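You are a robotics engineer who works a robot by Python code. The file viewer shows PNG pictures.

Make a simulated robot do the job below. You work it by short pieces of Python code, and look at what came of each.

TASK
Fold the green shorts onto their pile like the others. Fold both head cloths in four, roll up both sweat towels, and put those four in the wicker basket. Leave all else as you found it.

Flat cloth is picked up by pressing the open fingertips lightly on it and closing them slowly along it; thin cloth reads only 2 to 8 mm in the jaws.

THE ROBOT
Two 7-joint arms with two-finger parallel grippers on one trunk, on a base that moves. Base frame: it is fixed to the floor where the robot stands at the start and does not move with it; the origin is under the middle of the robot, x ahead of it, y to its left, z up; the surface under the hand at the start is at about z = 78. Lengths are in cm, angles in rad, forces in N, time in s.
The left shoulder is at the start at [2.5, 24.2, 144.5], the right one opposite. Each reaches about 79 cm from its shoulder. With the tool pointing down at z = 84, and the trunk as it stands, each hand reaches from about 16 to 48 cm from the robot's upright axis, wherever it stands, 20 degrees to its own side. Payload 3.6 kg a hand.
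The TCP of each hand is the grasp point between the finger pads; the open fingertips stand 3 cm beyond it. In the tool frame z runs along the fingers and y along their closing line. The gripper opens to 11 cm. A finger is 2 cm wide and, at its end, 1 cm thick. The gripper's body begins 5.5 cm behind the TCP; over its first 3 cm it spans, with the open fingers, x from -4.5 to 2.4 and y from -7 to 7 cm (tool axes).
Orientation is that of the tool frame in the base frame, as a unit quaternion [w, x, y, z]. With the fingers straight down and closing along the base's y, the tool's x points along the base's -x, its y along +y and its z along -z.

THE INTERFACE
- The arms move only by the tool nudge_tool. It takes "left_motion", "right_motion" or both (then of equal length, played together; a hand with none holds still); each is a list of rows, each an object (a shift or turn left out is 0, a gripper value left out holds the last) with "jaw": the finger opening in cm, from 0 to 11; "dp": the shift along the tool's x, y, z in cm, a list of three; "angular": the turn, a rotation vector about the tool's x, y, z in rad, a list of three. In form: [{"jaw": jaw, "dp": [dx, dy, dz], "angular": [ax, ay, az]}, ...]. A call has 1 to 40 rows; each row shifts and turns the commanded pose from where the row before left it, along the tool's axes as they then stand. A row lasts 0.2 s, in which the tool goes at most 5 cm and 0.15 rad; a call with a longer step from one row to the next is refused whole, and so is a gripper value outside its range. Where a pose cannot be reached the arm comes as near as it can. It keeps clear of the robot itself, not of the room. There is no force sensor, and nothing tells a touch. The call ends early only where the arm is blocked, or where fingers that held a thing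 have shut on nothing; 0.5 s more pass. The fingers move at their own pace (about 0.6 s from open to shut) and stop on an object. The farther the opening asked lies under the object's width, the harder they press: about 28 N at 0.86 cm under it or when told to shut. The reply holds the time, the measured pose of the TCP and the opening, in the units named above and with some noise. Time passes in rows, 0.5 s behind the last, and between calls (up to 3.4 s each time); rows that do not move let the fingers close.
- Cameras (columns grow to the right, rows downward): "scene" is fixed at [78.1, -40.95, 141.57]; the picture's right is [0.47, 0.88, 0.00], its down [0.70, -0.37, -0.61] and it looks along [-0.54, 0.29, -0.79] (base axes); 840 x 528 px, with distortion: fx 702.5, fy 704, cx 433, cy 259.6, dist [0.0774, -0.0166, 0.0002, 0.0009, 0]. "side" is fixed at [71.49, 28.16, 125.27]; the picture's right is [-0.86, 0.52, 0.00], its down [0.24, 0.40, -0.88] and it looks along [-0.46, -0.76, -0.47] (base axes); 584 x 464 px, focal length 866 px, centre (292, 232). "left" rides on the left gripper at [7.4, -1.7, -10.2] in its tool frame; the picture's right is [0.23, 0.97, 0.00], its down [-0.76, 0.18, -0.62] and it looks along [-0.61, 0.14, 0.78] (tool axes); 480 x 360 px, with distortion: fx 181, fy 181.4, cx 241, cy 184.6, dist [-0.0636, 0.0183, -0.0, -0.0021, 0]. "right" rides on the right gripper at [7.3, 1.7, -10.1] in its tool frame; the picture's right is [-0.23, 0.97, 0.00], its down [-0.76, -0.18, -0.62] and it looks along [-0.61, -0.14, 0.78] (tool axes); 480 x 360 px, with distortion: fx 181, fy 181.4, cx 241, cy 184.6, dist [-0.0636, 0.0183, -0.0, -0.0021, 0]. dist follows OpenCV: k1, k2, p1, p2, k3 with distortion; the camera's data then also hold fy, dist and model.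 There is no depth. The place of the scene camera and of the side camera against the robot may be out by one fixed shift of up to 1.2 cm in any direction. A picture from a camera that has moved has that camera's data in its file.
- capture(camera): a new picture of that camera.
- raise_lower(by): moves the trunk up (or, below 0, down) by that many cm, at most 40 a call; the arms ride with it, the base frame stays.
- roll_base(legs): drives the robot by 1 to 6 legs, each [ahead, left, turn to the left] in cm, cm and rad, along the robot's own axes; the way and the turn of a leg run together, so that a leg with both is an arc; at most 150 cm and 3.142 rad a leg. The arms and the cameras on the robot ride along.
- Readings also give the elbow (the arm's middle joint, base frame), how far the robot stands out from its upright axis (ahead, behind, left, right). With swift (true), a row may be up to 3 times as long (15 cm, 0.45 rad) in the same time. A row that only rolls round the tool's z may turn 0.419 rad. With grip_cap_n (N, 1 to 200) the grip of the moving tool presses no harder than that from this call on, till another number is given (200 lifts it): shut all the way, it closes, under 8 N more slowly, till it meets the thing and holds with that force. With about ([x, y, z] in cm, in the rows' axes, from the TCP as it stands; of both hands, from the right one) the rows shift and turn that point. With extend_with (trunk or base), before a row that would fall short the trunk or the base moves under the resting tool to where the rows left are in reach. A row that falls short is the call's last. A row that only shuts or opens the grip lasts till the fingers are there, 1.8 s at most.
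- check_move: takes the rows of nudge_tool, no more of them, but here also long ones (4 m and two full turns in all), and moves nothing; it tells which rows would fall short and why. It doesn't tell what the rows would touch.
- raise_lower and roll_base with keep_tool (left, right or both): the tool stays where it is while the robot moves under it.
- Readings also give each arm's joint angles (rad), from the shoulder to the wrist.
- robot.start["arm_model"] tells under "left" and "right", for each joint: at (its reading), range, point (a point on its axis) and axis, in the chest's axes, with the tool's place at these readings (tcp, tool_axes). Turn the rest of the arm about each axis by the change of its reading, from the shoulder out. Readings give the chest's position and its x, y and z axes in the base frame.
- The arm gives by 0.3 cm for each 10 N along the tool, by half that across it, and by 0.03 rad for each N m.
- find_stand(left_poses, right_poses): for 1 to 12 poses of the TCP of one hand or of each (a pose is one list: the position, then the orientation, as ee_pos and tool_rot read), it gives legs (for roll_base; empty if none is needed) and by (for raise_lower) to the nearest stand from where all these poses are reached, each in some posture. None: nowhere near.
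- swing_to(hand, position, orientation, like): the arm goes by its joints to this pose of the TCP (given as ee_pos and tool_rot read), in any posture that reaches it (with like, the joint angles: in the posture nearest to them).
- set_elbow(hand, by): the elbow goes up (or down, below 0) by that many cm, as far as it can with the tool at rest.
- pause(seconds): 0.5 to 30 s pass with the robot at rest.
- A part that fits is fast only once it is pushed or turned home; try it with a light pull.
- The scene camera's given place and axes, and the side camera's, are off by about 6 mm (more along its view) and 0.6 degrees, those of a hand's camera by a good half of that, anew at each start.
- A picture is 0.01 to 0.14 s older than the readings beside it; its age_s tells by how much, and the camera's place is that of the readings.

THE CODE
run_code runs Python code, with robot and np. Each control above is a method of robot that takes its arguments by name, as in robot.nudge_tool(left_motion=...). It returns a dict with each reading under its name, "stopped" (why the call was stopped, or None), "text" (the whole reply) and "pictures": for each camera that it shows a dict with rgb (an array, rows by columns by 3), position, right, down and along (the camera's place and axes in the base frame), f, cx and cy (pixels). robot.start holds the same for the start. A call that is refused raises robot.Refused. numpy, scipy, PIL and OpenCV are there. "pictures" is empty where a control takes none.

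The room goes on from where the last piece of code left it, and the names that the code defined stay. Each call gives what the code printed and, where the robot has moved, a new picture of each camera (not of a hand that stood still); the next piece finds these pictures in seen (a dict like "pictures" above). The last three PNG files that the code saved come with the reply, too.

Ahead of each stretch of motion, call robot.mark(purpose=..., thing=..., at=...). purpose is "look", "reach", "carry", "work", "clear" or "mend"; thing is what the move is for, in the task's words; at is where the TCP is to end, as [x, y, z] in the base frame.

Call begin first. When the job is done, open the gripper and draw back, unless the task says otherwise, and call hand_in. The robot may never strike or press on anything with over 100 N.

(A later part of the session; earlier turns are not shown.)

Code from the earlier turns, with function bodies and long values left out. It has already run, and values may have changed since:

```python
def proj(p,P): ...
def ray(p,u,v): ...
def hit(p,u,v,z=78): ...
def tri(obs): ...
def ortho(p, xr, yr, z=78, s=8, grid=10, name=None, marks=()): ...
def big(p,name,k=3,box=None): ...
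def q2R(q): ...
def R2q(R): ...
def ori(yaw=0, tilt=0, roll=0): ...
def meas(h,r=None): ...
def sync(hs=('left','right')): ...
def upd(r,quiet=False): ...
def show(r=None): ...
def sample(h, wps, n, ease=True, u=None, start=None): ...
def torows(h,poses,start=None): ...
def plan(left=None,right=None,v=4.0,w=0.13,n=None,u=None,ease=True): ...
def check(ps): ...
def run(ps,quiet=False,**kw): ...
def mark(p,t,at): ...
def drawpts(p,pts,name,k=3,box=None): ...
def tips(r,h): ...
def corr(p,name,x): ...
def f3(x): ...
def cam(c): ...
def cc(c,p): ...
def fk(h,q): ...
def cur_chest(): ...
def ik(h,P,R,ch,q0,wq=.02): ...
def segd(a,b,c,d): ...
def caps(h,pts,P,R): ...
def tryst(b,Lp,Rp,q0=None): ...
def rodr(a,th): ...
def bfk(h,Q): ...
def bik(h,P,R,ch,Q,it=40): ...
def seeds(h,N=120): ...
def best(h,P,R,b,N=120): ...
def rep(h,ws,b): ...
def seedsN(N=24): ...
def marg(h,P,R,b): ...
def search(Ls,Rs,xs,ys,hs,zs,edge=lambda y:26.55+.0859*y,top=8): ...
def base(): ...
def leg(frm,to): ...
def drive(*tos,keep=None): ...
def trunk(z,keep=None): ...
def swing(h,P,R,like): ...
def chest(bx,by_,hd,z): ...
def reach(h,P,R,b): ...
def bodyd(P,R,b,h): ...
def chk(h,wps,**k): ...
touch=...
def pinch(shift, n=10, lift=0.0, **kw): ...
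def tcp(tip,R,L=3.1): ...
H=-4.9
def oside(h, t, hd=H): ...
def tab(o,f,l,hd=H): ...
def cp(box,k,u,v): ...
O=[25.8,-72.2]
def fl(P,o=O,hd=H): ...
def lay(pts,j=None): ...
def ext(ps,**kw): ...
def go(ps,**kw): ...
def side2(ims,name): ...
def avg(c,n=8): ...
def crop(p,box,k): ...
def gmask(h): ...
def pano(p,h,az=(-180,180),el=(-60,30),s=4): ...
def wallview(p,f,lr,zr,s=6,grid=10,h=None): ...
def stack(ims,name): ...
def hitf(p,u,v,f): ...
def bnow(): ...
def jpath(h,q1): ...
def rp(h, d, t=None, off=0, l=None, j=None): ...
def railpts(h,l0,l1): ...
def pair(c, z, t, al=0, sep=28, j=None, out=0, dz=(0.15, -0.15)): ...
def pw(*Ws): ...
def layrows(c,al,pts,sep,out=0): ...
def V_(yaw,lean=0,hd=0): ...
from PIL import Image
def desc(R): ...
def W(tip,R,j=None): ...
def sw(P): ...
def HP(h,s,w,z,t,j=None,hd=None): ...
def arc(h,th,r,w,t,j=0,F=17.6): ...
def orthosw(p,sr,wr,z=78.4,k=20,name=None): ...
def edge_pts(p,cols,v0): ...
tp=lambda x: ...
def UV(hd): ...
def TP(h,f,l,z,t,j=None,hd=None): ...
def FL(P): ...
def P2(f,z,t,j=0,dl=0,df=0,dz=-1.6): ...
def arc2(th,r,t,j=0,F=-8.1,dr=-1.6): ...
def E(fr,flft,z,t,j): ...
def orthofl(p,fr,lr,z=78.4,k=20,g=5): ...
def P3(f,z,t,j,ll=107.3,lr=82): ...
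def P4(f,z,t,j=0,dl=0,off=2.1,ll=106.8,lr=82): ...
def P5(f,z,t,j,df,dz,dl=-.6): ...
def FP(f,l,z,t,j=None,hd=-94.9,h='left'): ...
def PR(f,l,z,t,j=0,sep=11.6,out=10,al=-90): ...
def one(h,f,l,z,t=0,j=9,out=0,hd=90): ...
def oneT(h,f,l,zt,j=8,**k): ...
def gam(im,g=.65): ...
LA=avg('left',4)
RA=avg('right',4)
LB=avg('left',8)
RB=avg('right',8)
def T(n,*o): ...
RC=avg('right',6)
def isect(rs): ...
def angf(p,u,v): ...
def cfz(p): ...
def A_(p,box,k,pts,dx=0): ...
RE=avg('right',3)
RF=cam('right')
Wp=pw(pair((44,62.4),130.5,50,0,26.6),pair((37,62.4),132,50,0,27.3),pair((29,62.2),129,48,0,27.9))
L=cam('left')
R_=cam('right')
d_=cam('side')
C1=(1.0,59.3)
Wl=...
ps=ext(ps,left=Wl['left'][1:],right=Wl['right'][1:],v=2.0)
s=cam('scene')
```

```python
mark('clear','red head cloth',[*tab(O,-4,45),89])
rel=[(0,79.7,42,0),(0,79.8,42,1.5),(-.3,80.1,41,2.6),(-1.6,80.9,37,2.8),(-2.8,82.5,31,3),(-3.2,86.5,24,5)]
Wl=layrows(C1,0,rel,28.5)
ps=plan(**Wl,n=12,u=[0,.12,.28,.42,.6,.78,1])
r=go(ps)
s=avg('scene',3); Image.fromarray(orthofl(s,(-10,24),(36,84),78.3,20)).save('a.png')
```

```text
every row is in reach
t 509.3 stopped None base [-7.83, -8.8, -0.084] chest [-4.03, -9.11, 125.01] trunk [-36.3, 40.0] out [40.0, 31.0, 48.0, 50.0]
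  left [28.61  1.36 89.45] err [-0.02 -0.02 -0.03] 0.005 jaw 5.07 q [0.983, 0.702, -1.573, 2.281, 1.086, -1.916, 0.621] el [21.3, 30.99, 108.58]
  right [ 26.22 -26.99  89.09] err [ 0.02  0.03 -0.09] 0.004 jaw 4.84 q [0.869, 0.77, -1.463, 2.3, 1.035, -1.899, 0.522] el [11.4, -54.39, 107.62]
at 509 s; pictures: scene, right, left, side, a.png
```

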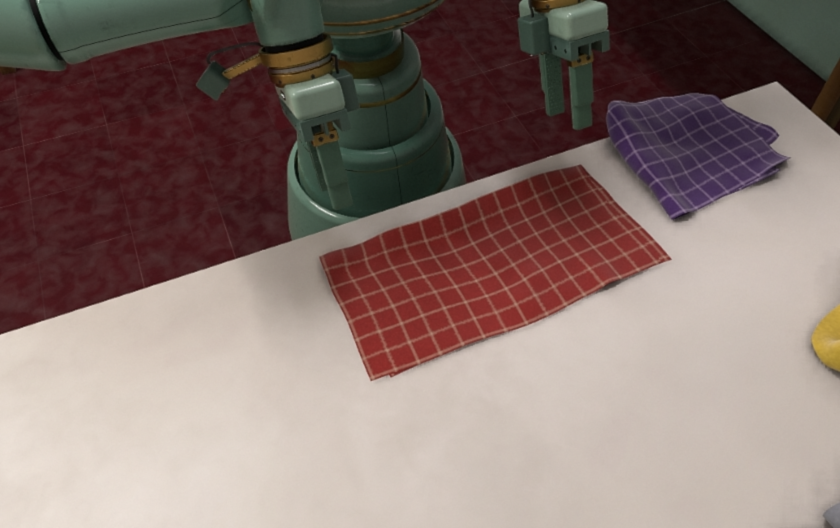

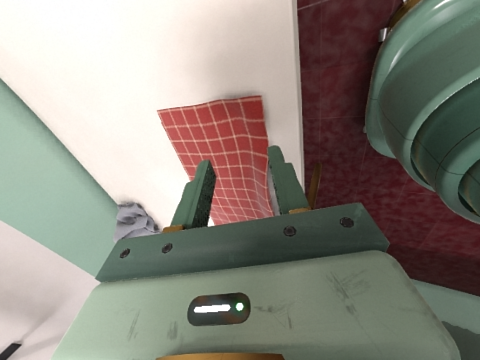

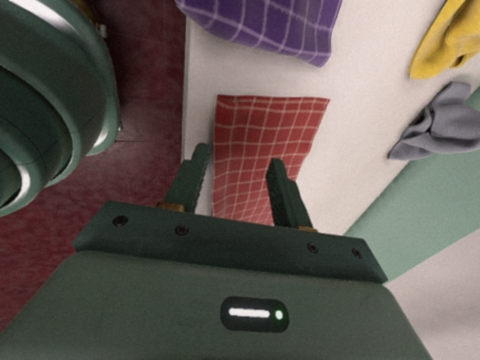

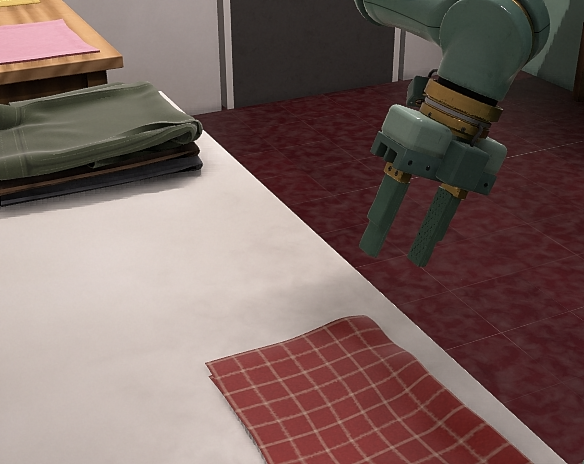

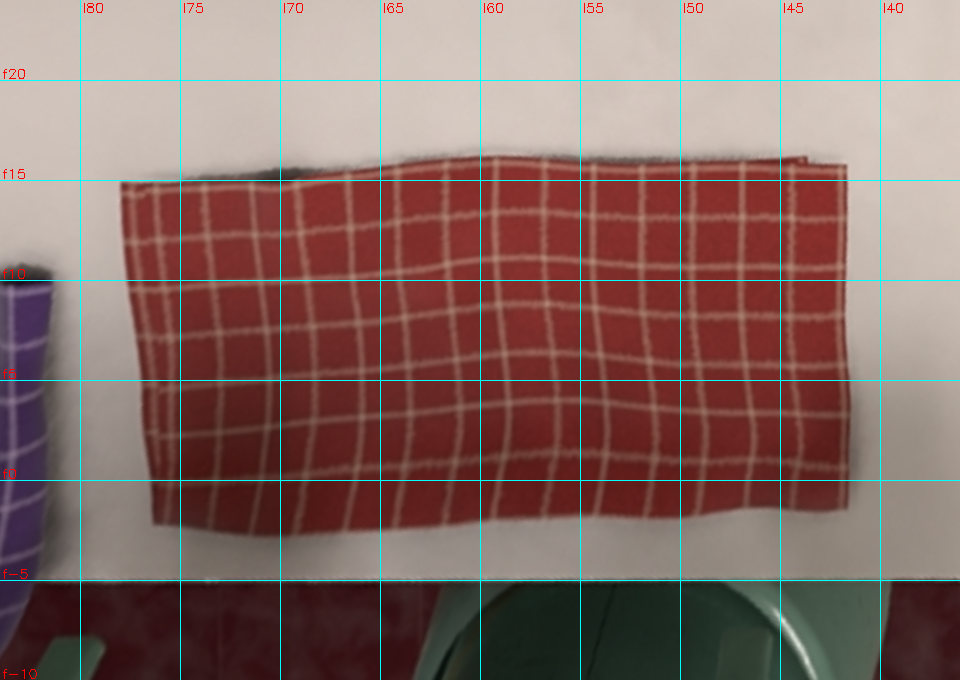

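```python
mark('reach','red head cloth',[*tab(O,1,59.3),82])
drive((*tab(O,-28,28.5),H+52))
print(FL(tp(meas('left'))),FL(tp(meas('right'))))
ps=plan(left=[one('left',-5,62,85.5,4,8,6,80),one('left',1.0,59.3,82.6,0,9,10)],right=[one('right',12,55,85.3,4,8,6,80),one('right',13.2,60,82.3,0,9,10)],u=[0,.62,1],v=3,w=.12)
r=go(ps)
L=cam('left');R_=cam('right')
side2([Image.fromarray(orthofl(p,(-8,22),(36,84),78.2,16)) for p in (L,R_)],'a.png')
```

```text
t 512.4 stopped None base [0.9, -41.5, 0.821] chest [3.02, -38.79, 124.99] trunk [-36.3, 40.0] out [40.0, 31.0, 48.0, 50.0]
  left [14.88 -6.63 89.46] err [0. 0. 0.] 0.0 jaw 5.07 q [0.983, 0.702, -1.573, 2.281, 1.084, -1.916, 0.621] el [-13.0, 5.91, 108.61]
  right [ 35.73 -25.99  89.09] err [0. 0. 0.] 0.0 jaw 4.84 q [0.869, 0.77, -1.463, 2.3, 1.035, -1.899, 0.524] el [48.19, -54.49, 107.6]
[-15.7  65.4  86.6] [ 6.7 47.9 86.3]
every row is in reach
t 515.1 stopped None base [0.88, -41.48, 0.821] chest [3.0, -38.73, 124.98] trunk [-36.3, 40.0] out [58.0, 31.0, 33.0, 42.0]
  left [ 31.28 -13.14  85.6 ] err [-0.05  0.02 -0.05] 0.002 jaw 9.02 q [0.976, 0.168, -1.381, 1.555, 1.353, -1.737, 0.941] el [1.51, -1.4, 105.3]
  right [ 44.58 -13.57  85.36] err [-0.03  0.02  0.01] 0.005 jaw 9.04 q [1.117, 0.433, -1.339, 1.271, 1.772, -1.662, -0.948] el [47.1, -42.3, 109.99]
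at 515 s; pictures: scene, right, left, side, a.png
```

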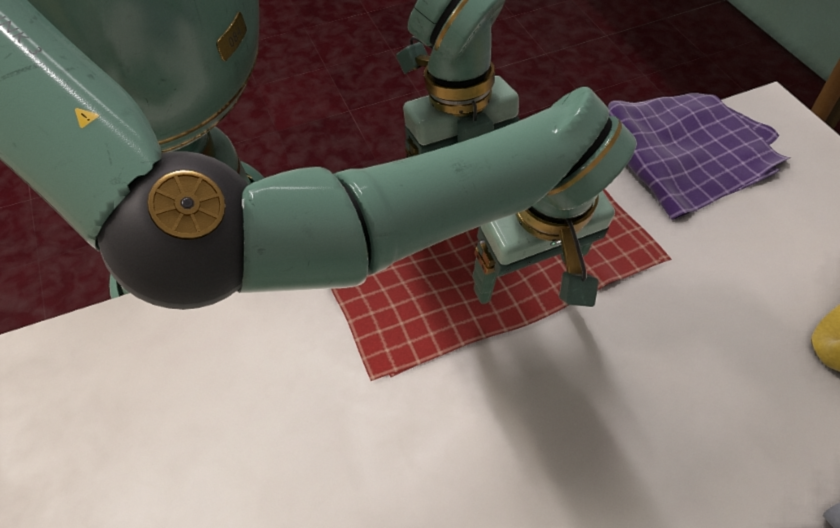

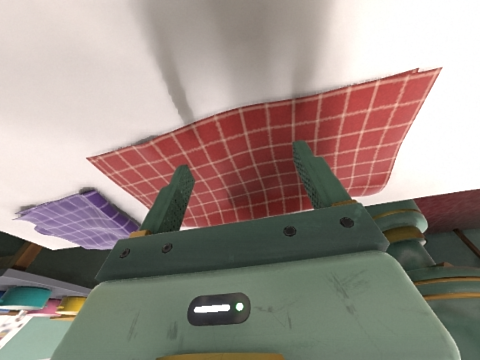

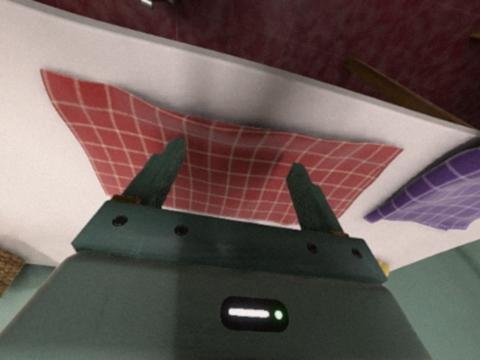

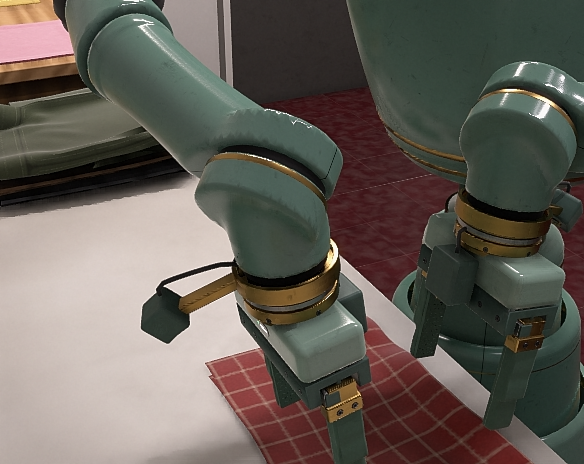

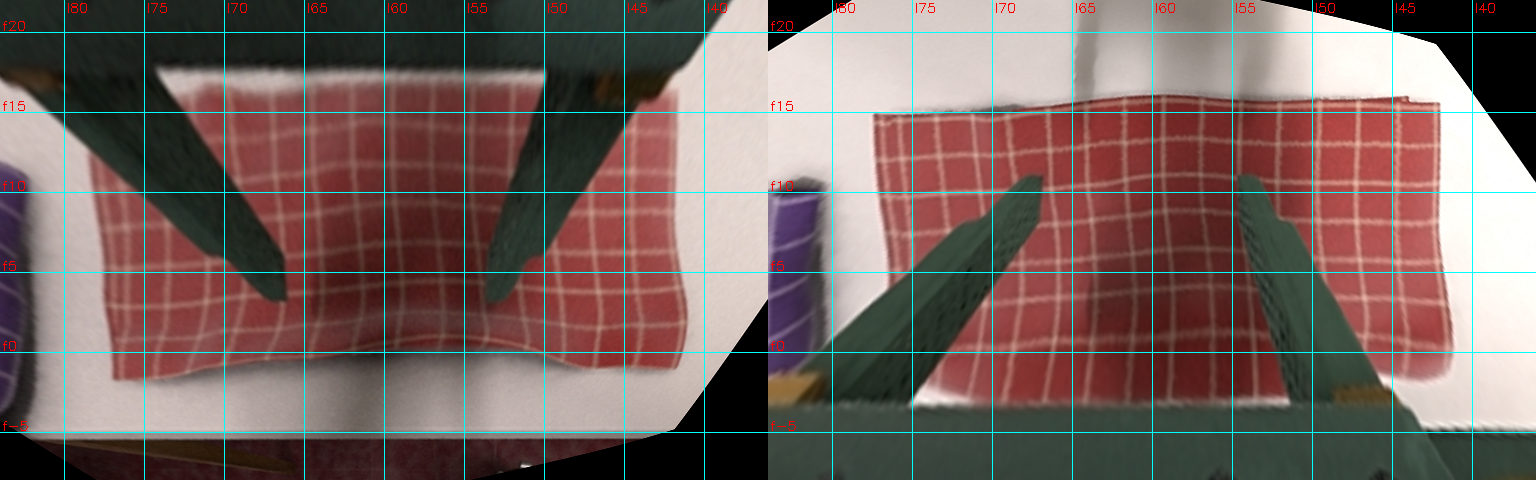

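```python
ps=plan(left=[one('left',1.6,59.4,78.6,0,9,10)],right=[one('right',13.3,60.0,78.25,0,9,10)],v=1.5)
r=go(ps)
touch(['left','right'],step=.25,give=.17,maxd=1.25)
```

```text
every row is in reach
t 516.4 stopped None base [0.88, -41.48, 0.821] chest [2.99, -38.74, 124.98] trunk [-36.3, 40.0] out [58.0, 31.0, 32.0, 40.0]
  left [ 31.89 -13.12  81.65] err [-0.04 -0.01 -0.  ] 0.002 jaw 9.02 q [0.922, 0.129, -1.395, 1.426, 1.257, -1.616, 0.833] el [1.6, -2.91, 104.0]
  right [ 44.64 -13.52  81.34] err [-0.07  0.08  0.04] 0.002 jaw 9.04 q [1.058, 0.379, -1.332, 1.145, 1.7, -1.578, -1.054] el [45.6, -41.51, 108.19]
left cmd 81.4 meas [ 31.93 -13.14  81.6 ] give 0.2 ; right cmd 81.05 meas [ 44.67 -13.57  81.07] give 0.02 ; 
right cmd 80.8 meas [ 44.66 -13.56  81.05] give 0.25 ;
at 518 s; pictures: scene, right, left, side
```

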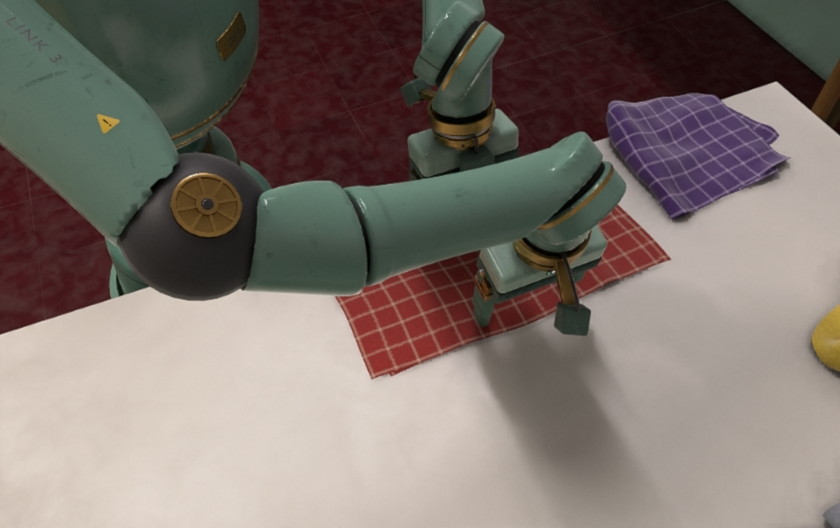

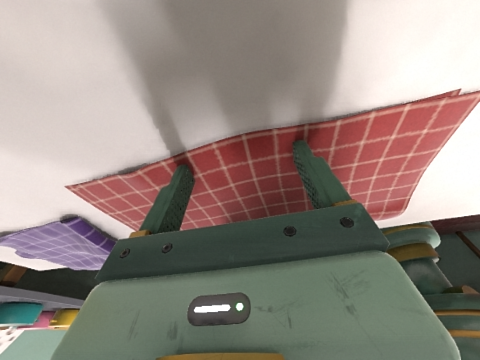

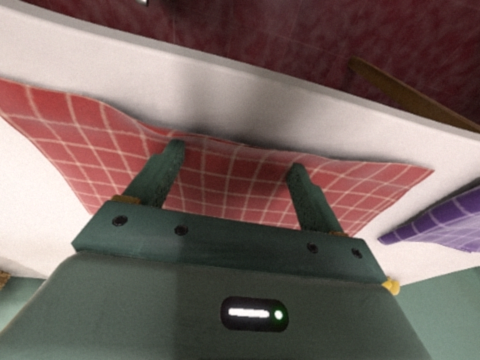

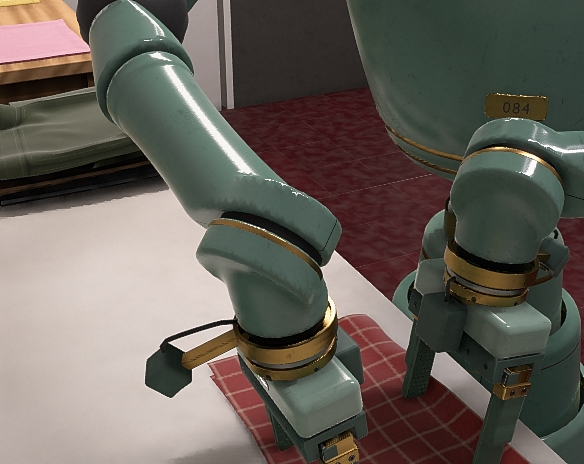

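```python
mark('work','red head cloth',meas('left')[0])
r=pinch({'left':[0,0,-.1],'right':[0,0,-.06]},n=10)
L=cam('left');R_=cam('right')
side2([crop(L,(120,40,360,240),3.2),crop(R_,(120,40,360,240),3.2)],'a.png')
```

```text
t 527.0 stopped None base [0.88, -41.48, 0.821] chest [2.9, -38.79, 125.01] trunk [-36.3, 40.0] out [58.0, 31.0, 32.0, 40.0]
  left [ 31.99 -13.17  81.6 ] err [ 0.06 -0.06  0.3 ] 0.007 jaw 0.33 q [0.92, 0.127, -1.393, 1.421, 1.248, -1.606, 0.824] el [1.61, -3.01, 103.91]
  right [ 44.55 -13.43  81.12] err [-0.16  0.17  0.38] 0.005 jaw 0.36 q [1.052, 0.372, -1.326, 1.127, 1.698, -1.573, -1.066] el [45.39, -41.41, 108.01]
at 527 s; pictures: scene, right, left, side, a.png
```

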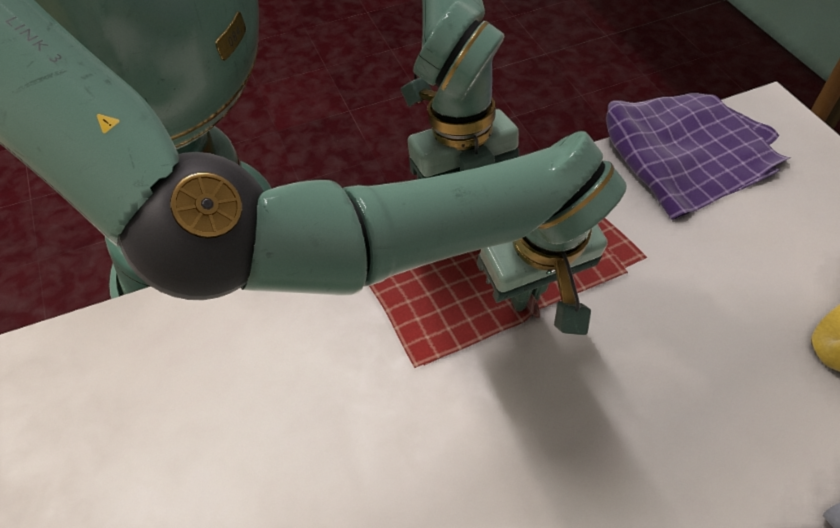

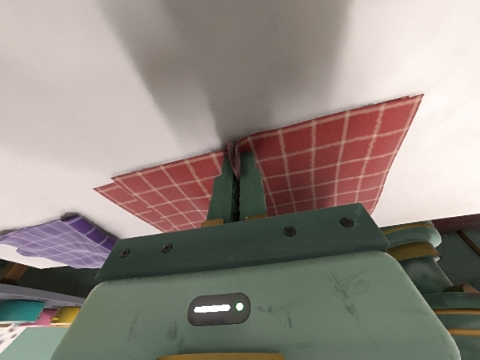

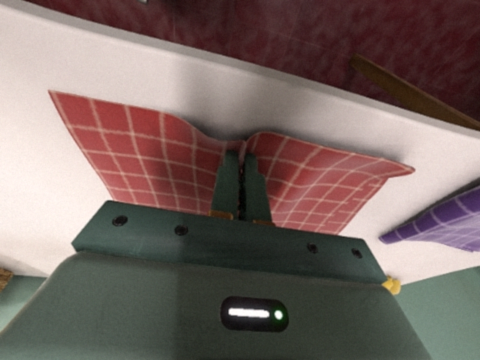

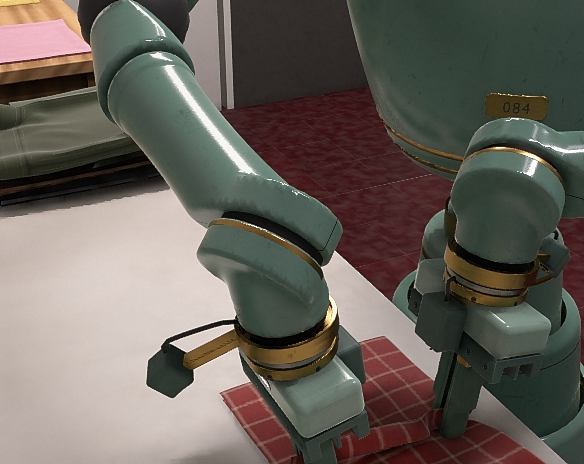

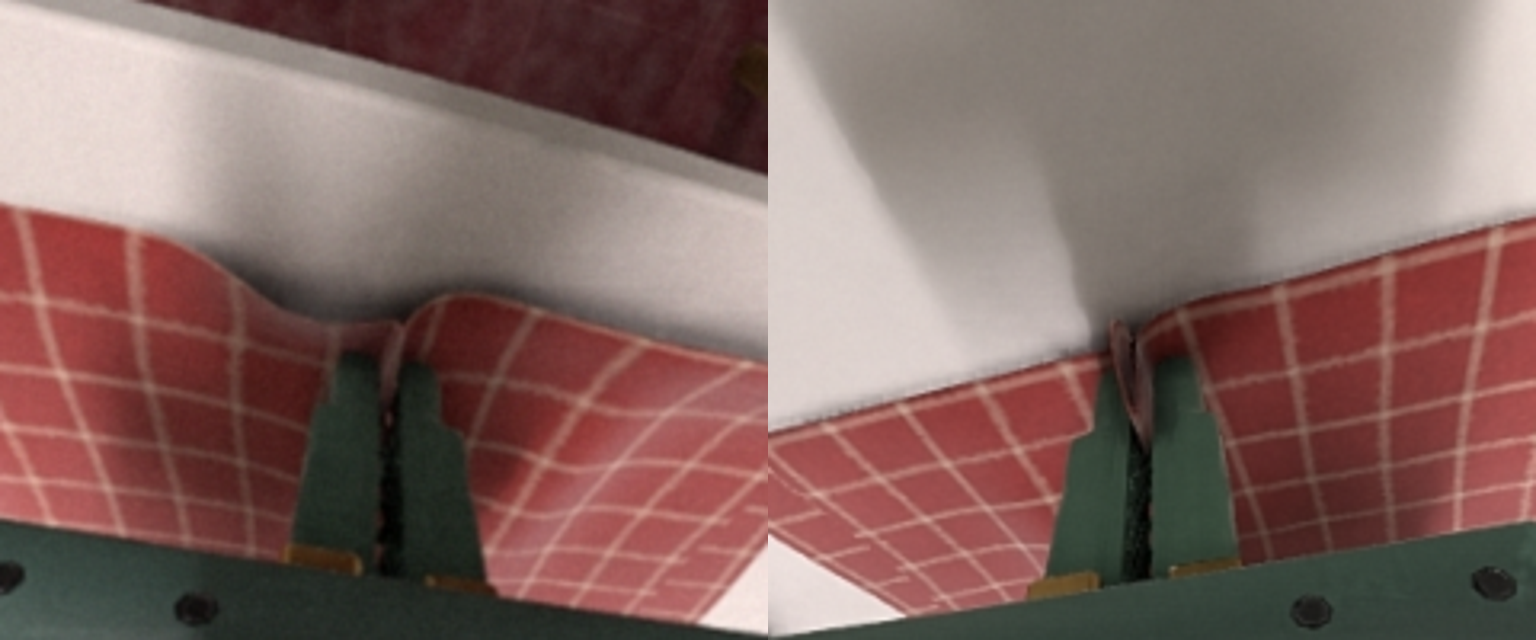

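```python
s0=cam('scene'); R0_=cam('right')
mark('work','red head cloth',[*tab(O,2,59.5),86])
ps=plan(left=[one('left',1.8,59.4,79.6,0,0,10),one('left',1.95,59.5,83.2,0,0,10)],right=[one('right',13.1,60,79.2,0,0,10),one('right',13.0,59.9,82.8,0,0,10)],v=1.3)
r=go(ps)
L=cam('left');R_=cam('right')
side2([Image.fromarray(orthofl(p,(-4,20),(40,80),78.1,20)) for p in (R0_,R_)],'a.png')
```

```text
every row is in reach
t 528.8 stopped None base [0.88, -41.48, 0.821] chest [3.0, -38.73, 124.99] trunk [-36.3, 40.0] out [58.0, 31.0, 32.0, 42.0]
  left [ 32.28 -13.01  86.27] err [-0.01  0.03  0.02] 0.003 jaw 0.31 q [0.99, 0.145, -1.367, 1.525, 1.368, -1.742, 0.925] el [2.19, -1.58, 105.7]
  right [ 44.32 -13.62  85.86] err [-0.09  0.06  0.01] 0.004 jaw 0.34 q [1.117, 0.436, -1.328, 1.286, 1.782, -1.684, -0.925] el [47.11, -42.29, 109.99]
at 529 s; pictures: scene, right, left, side, a.png
```

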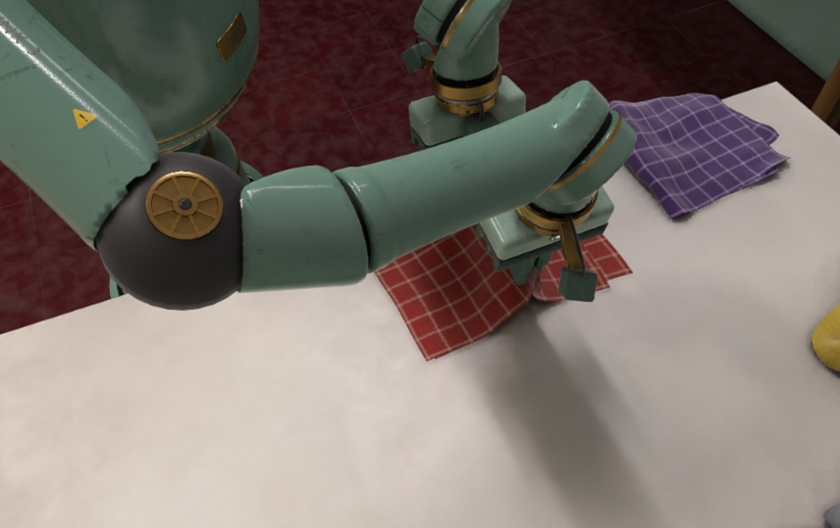

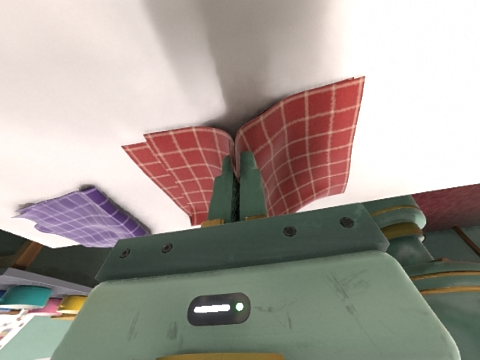

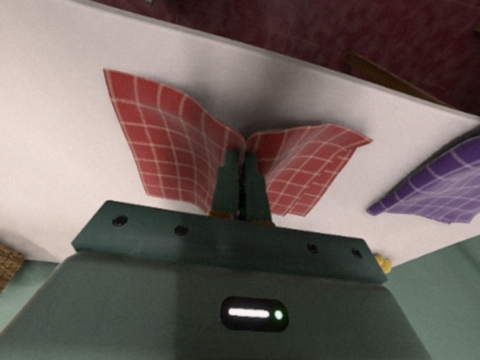

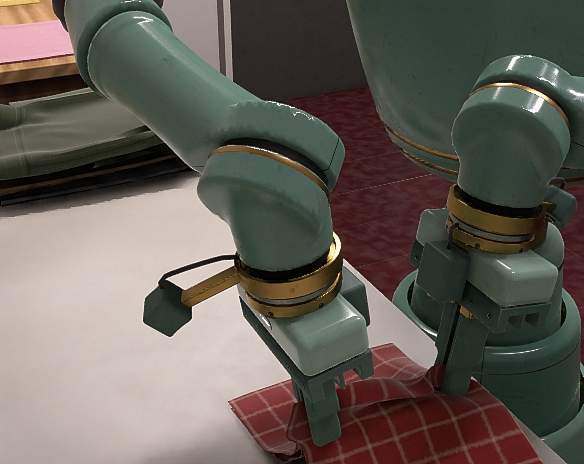

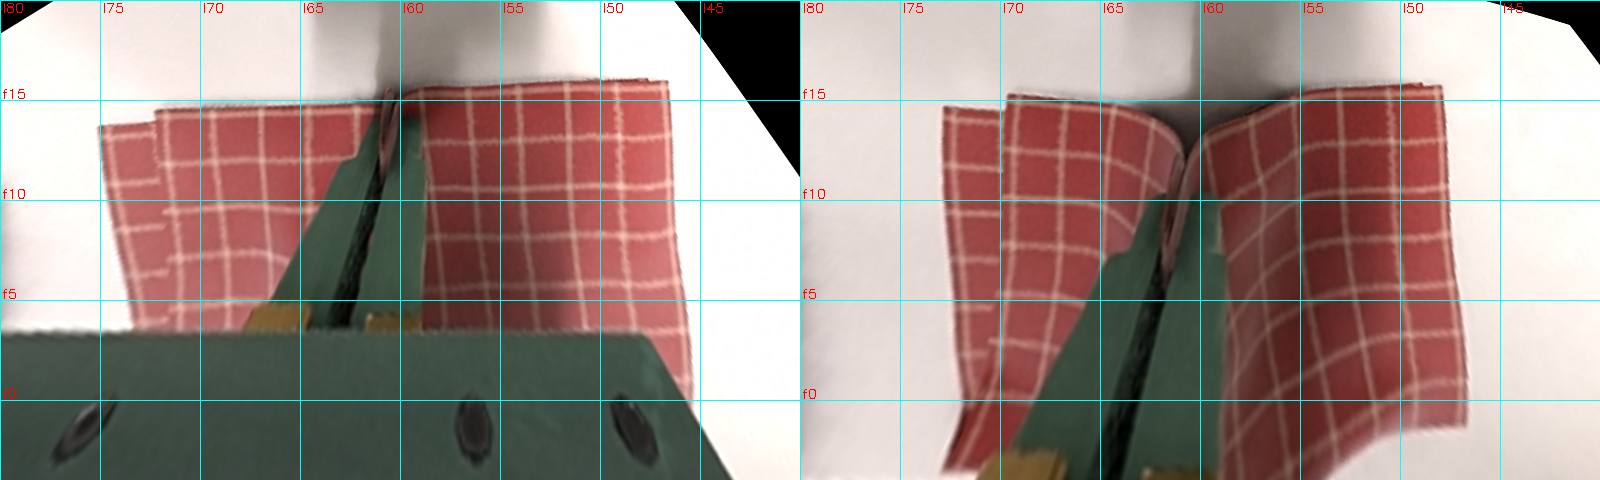

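```python
SEP=11.05
mark('work','red head cloth',[*tab(O,-5.9,77),98])
ps=plan(**pw(PR(7.3,60,88,0,0,SEP),PR(6.2,62,94,4,0,SEP),PR(2.5,70,96.2,17,0,SEP),PR(-.4,78.3,96.2,32,0,SEP)),v=2.4,w=.09)
r=go(ps)
L=cam('left');R_=cam('right')
side2([crop(L,(60,0,420,260),2.2),crop(R_,(60,0,420,260),2.2)],'a.png')
```

```text
every row is in reach
t 532.5 stopped None base [0.88, -41.48, 0.821] chest [3.0, -38.72, 124.98] trunk [-36.3, 40.0] out [62.0, 31.0, 43.0, 35.0]
  left [25.93  4.8  98.86] err [ 0.02  0.05 -0.08] 0.006 jaw 0.31 q [1.26, 0.506, -1.41, 1.888, 1.349, -2.082, 1.033] el [-4.6, 7.18, 113.91]
  right [37.88  3.81 98.62] err [-0.11  0.09 -0.02] 0.003 jaw 0.34 q [1.211, 0.185, -1.169, 1.269, 1.433, -1.326, -0.955] el [43.7, -35.0, 112.09]
at 533 s; pictures: scene, right, left, side, a.png
```

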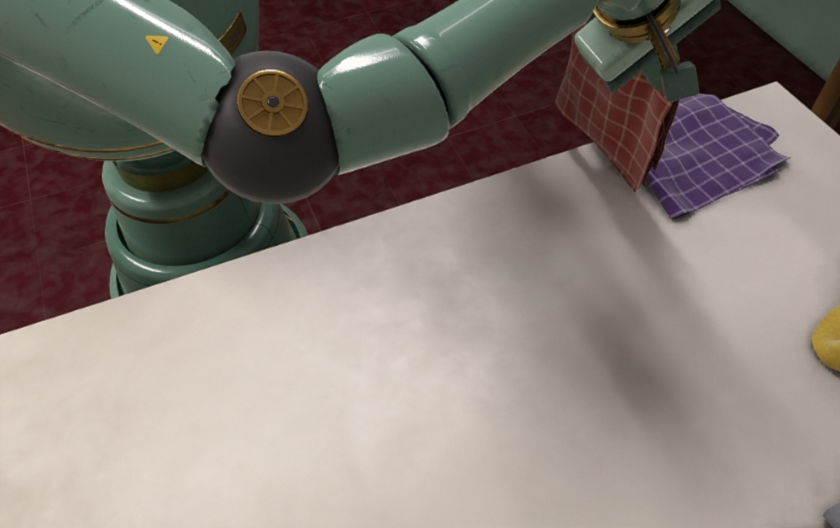

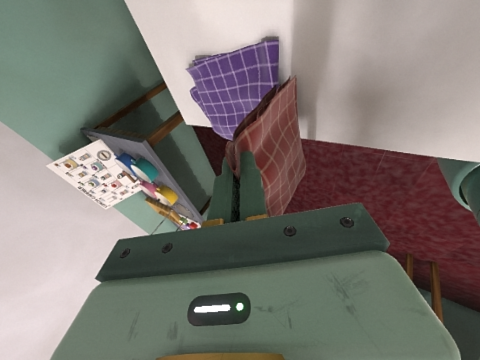

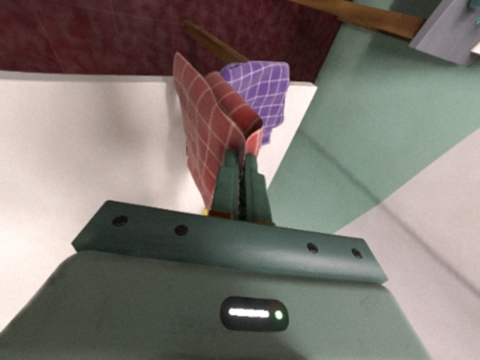

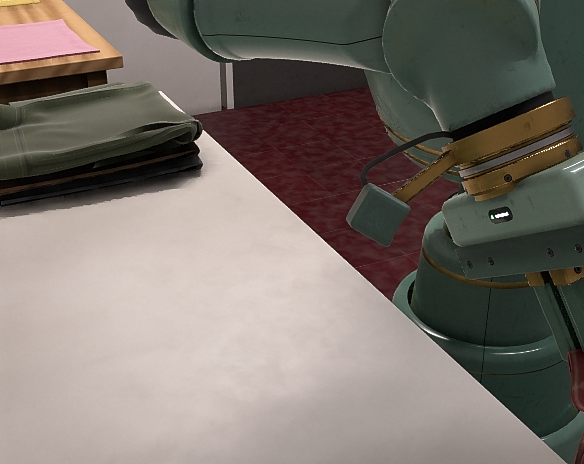

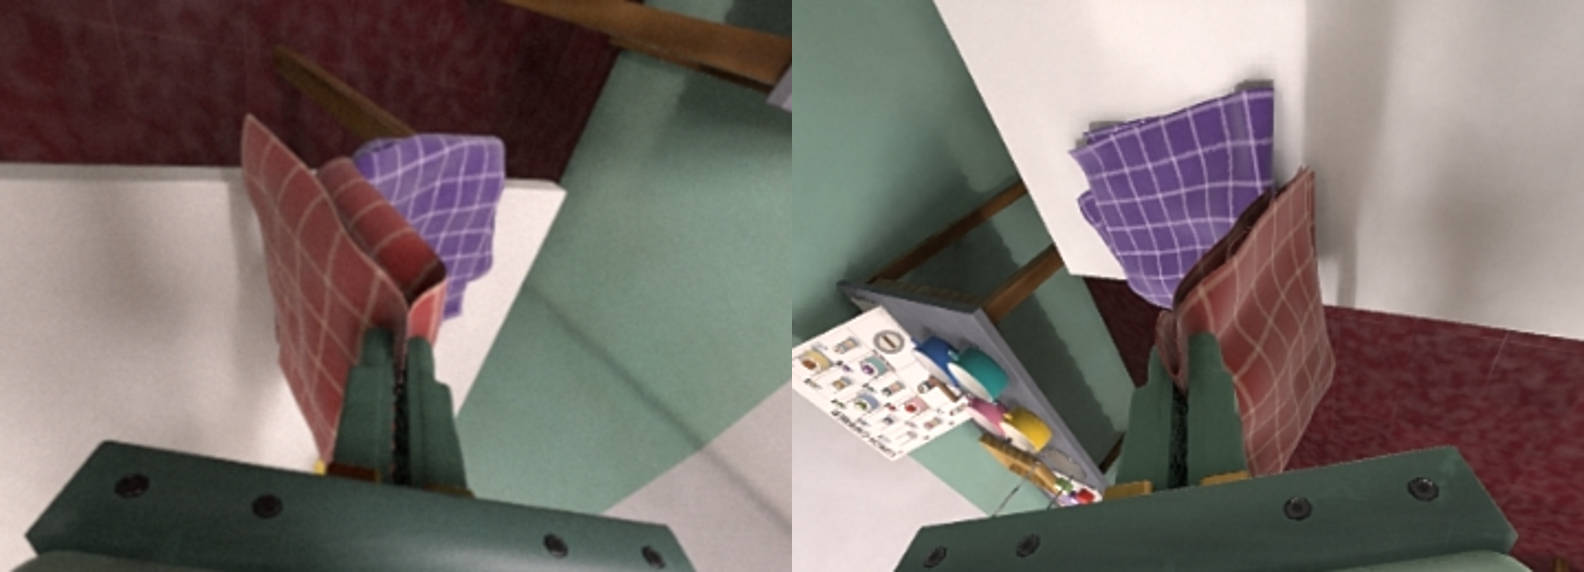

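```python
F=-.4
pts=[(78.2,95.0,39),(76.8,93.0,43),(72.7,90.6,44),(67.8,87.3,44),(63.4,83.7,43),(60.5,81.1,42),(58.7,79.75,42)]
mark('work','red head cloth',[*tab(O,-5.9,56.5),82])
ps=plan(**pw(*[PR(F,l,z,t,0,SEP+.15) for l,z,t in pts]),v=1.9,w=.09)
r=go(ps)
L=cam('left');R_=cam('right');s=cam('scene')
side2([gam(crop(L,(100,0,480,300),2)),gam(crop(R_,(0,0,380,300),2))],'a.png')
gam(crop(s,(420,120,660,320),4)).save('b.png')
```

```text
every row is in reach
t 537.4 stopped None base [0.88, -41.48, 0.821] chest [2.99, -38.74, 124.98] trunk [-36.3, 40.0] out [46.0, 31.0, 31.0, 50.0]
  left [ 24.07 -15.25  82.12] err [-0.06 -0.06 -0.05] 0.004 jaw 0.31 q [0.819, 0.08, -1.754, 1.682, 0.948, -2.386, 1.588] el [0.71, -6.19, 101.0]
  right [ 36.24 -16.2   81.83] err [-0.12  0.04 -0.04] 0.004 jaw 0.34 q [0.595, 0.702, -1.187, 1.815, 0.803, -0.754, -1.014] el [44.17, -56.4, 102.89]
at 538 s; pictures: scene, right, left, side, a.png, b.png
```

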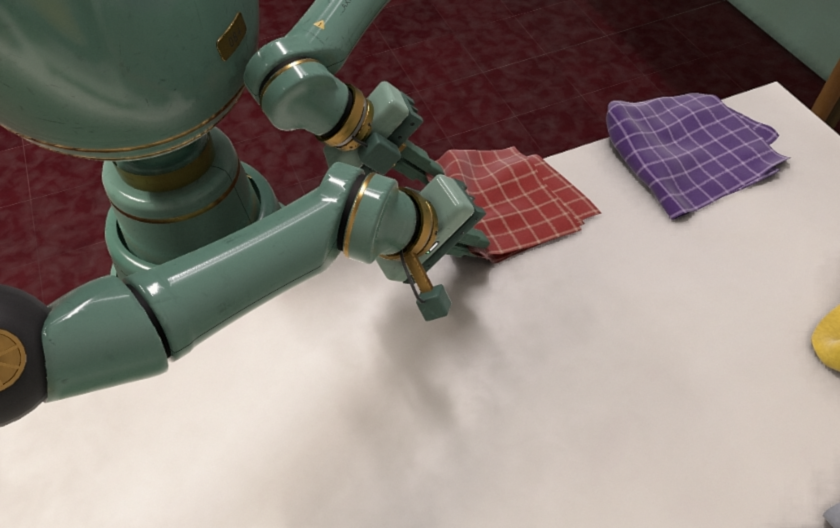

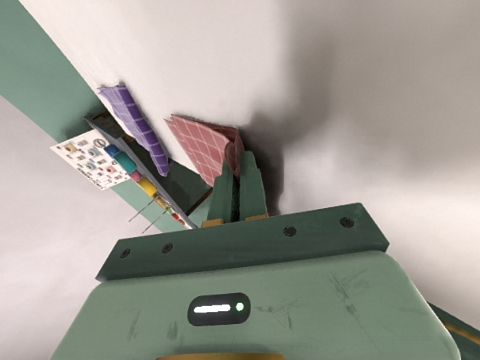

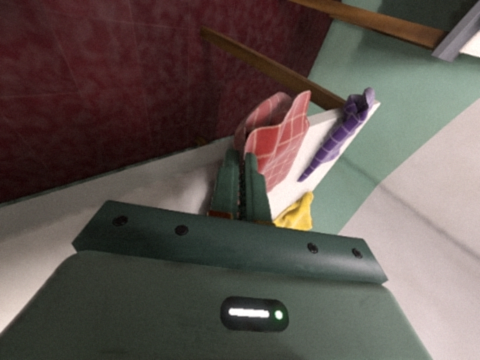

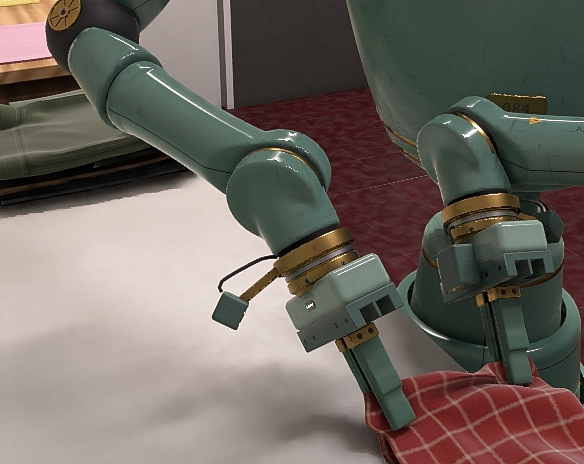

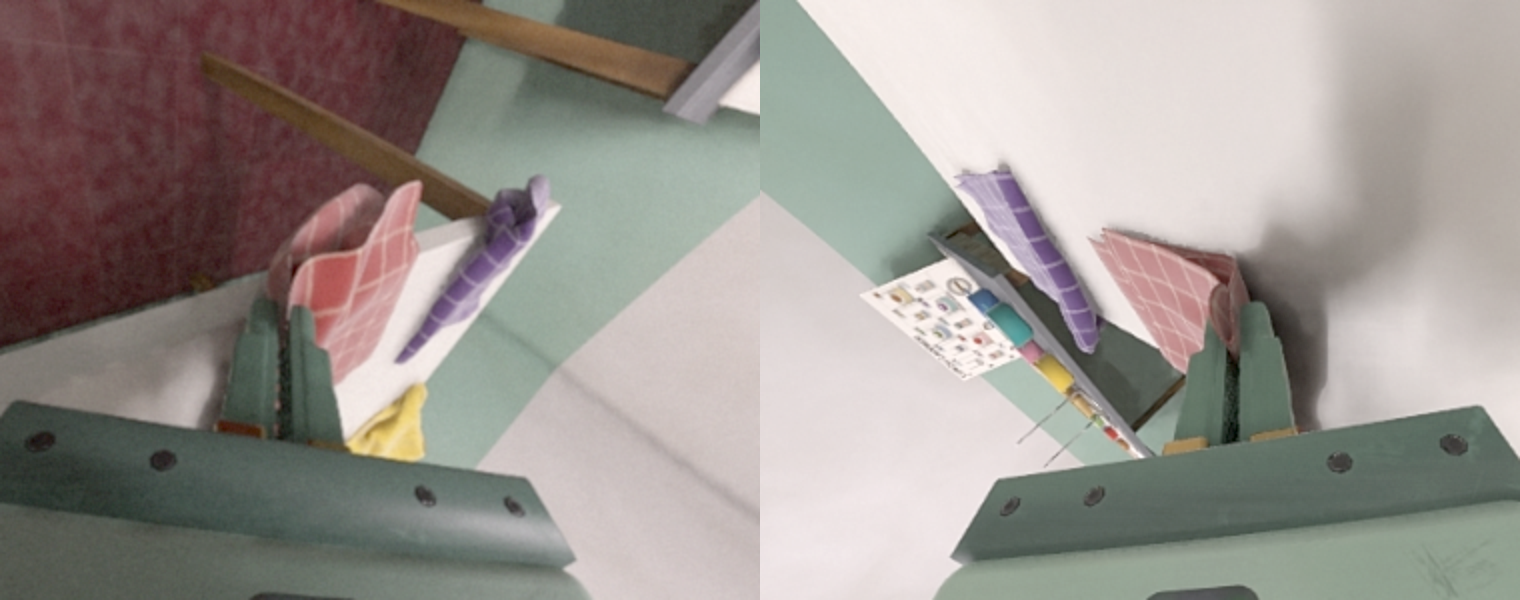

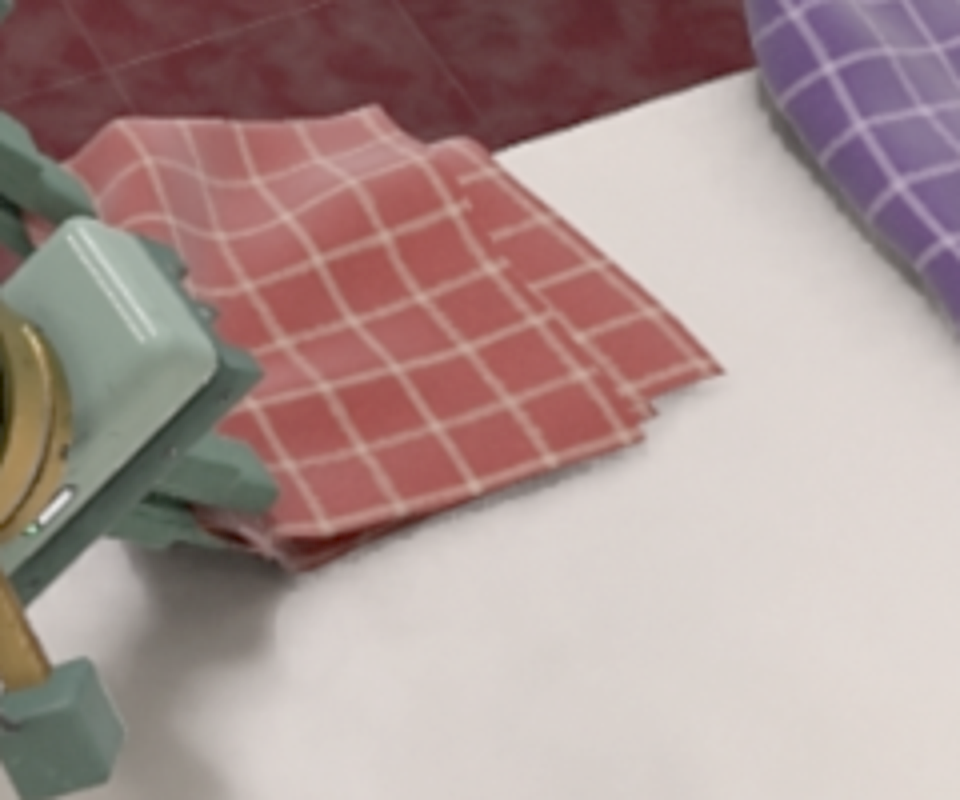

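```python
mark('clear','red head cloth',[*tab(O,-5.9,52),89])
rel=[(0,79.85,42,1.5),(-.4,80.15,42,2.6),(-1.8,80.9,39,3.0),(-3.4,82.2,35,3.2),(-5.2,85.5,30,3.4)]
ps=plan(**pw(*[PR(F,58.7+s_,z,t,j,SEP+.15) for s_,z,t,j in rel]),n=10,u=[0,.14,.3,.52,.74,1])
r=go(ps)
L=cam('left');R_=cam('right');s=cam('scene')
side2([gam(crop(L,(100,0,480,300),2)),gam(crop(R_,(0,0,380,300),2))],'a.png')
gam(crop(s,(400,120,660,320),4)).save('b.png')
```

```text
every row is in reach
t 540.1 stopped None base [0.88, -41.48, 0.821] chest [2.99, -38.75, 124.96] trunk [-36.3, 40.0] out [43.0, 31.0, 30.0, 53.0]
  left [ 23.71 -19.9   88.32] err [-0.02 -0.04  0.03] 0.005 jaw 3.41 q [0.7, 0.052, -1.503, 1.906, 1.257, -2.738, 1.703] el [-0.2, -8.61, 99.11]
  right [ 35.87 -20.88  88.  ] err [-0.09  0.03  0.01] 0.008 jaw 3.45 q [0.723, 0.84, -1.197, 2.098, 1.094, -1.168, -0.78] el [47.38, -57.89, 106.9]
at 540 s; pictures: scene, right, left, side, a.png, b.png
```

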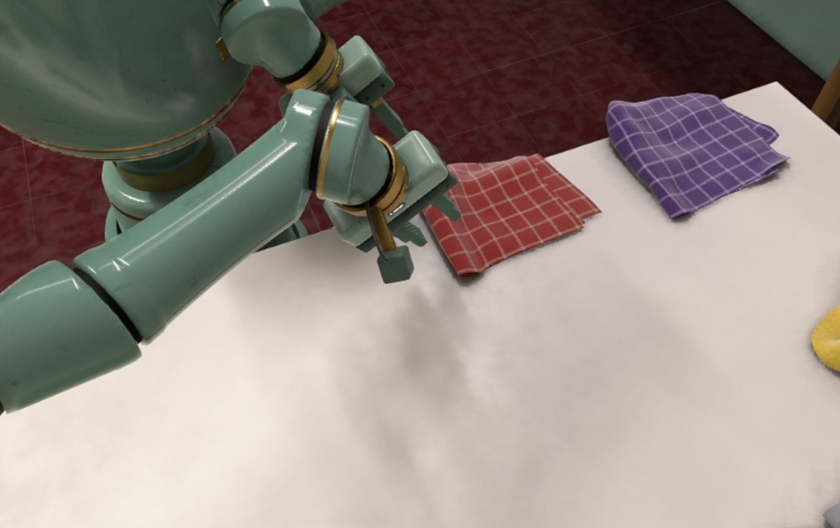

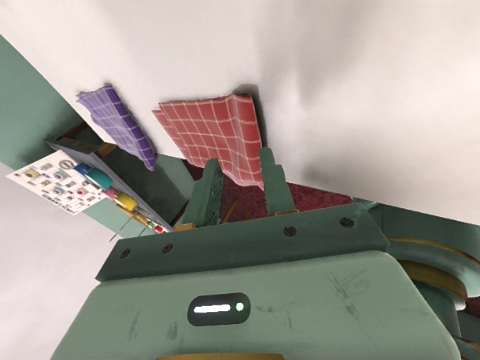

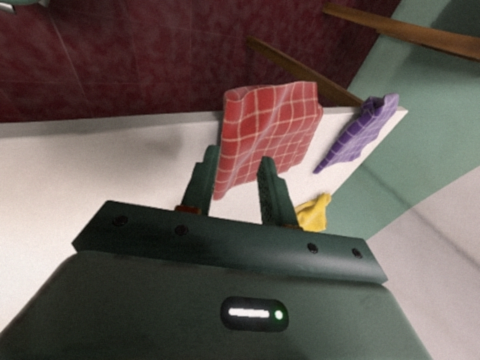

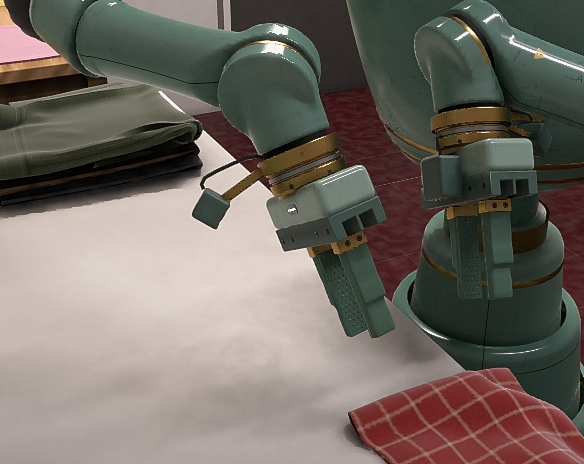

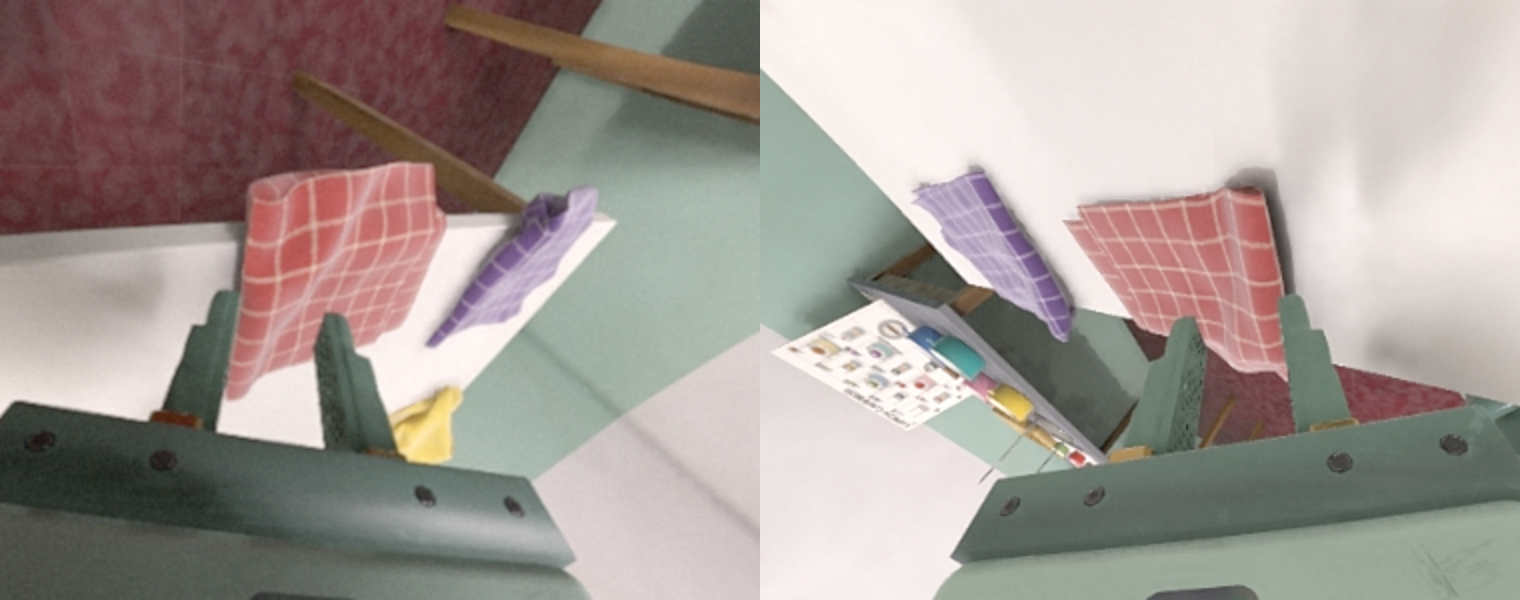

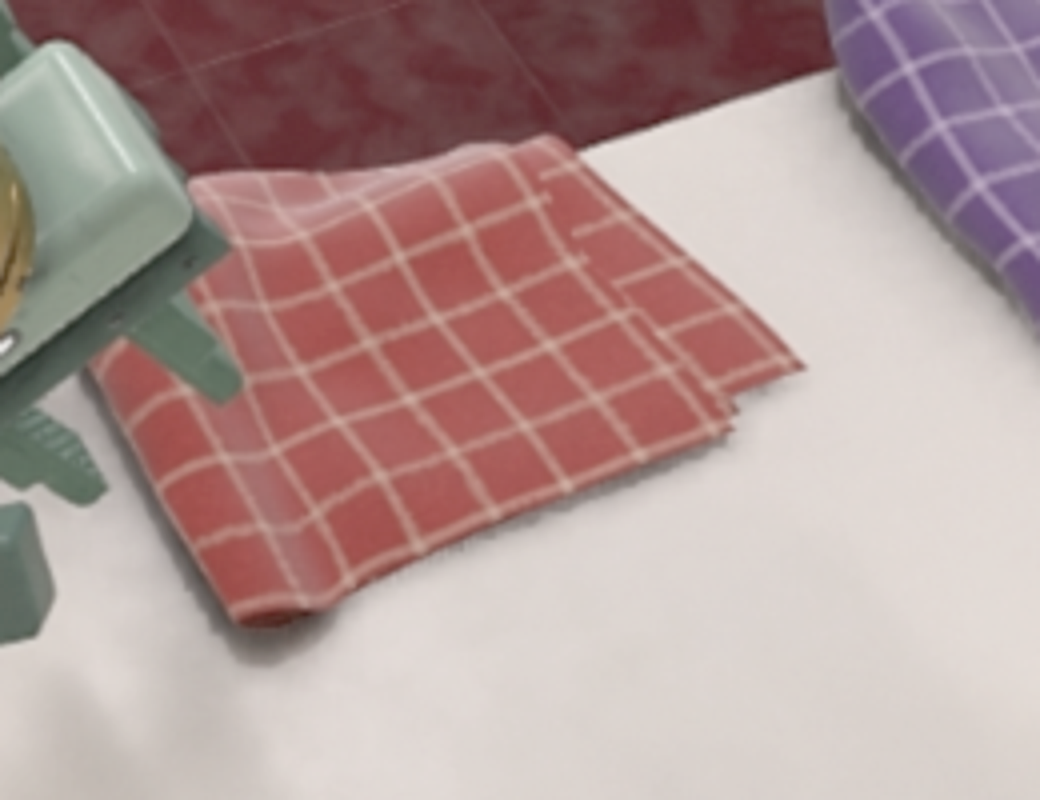

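```python
def around(p,P,r=14,sz=500):
    uv=proj(p,np.array([P]))[0]; d=np.linalg.norm(np.array(P)-p['position']); h=r*p['f']/d*1.1
    box=(int(uv[0]-h),int(uv[1]-h),int(uv[0]+h),int(uv[1]+h)); k=sz/(box[2]-box[0])
    return crop(p,box,k),box,k
G=np.r_[tab(O,50.5,77.5),82]; Y=np.r_[tab(O,35,94.5),82]
ims=[around(p,G)[0] for p in (LA,RA,LB,RB,RC,RE)]
def grid(ims,n,name):
    w=max(i.width for i in ims);h=max(i.height for i in ims); im=Image.new('RGB',(w*n,h*((len(ims)+n-1)//n)))
    for i,x in enumerate(ims): im.paste(x,((i%n)*w,(i//n)*h))
    im.save(name)
grid(ims,3,'a.png')
ims=[around(p,Y)[0] for p in (LA,RA,RB,RC,RE,RF)]
grid(ims,3,'b.png')
```

```text
at 540 s; pictures: a.png, b.png
```

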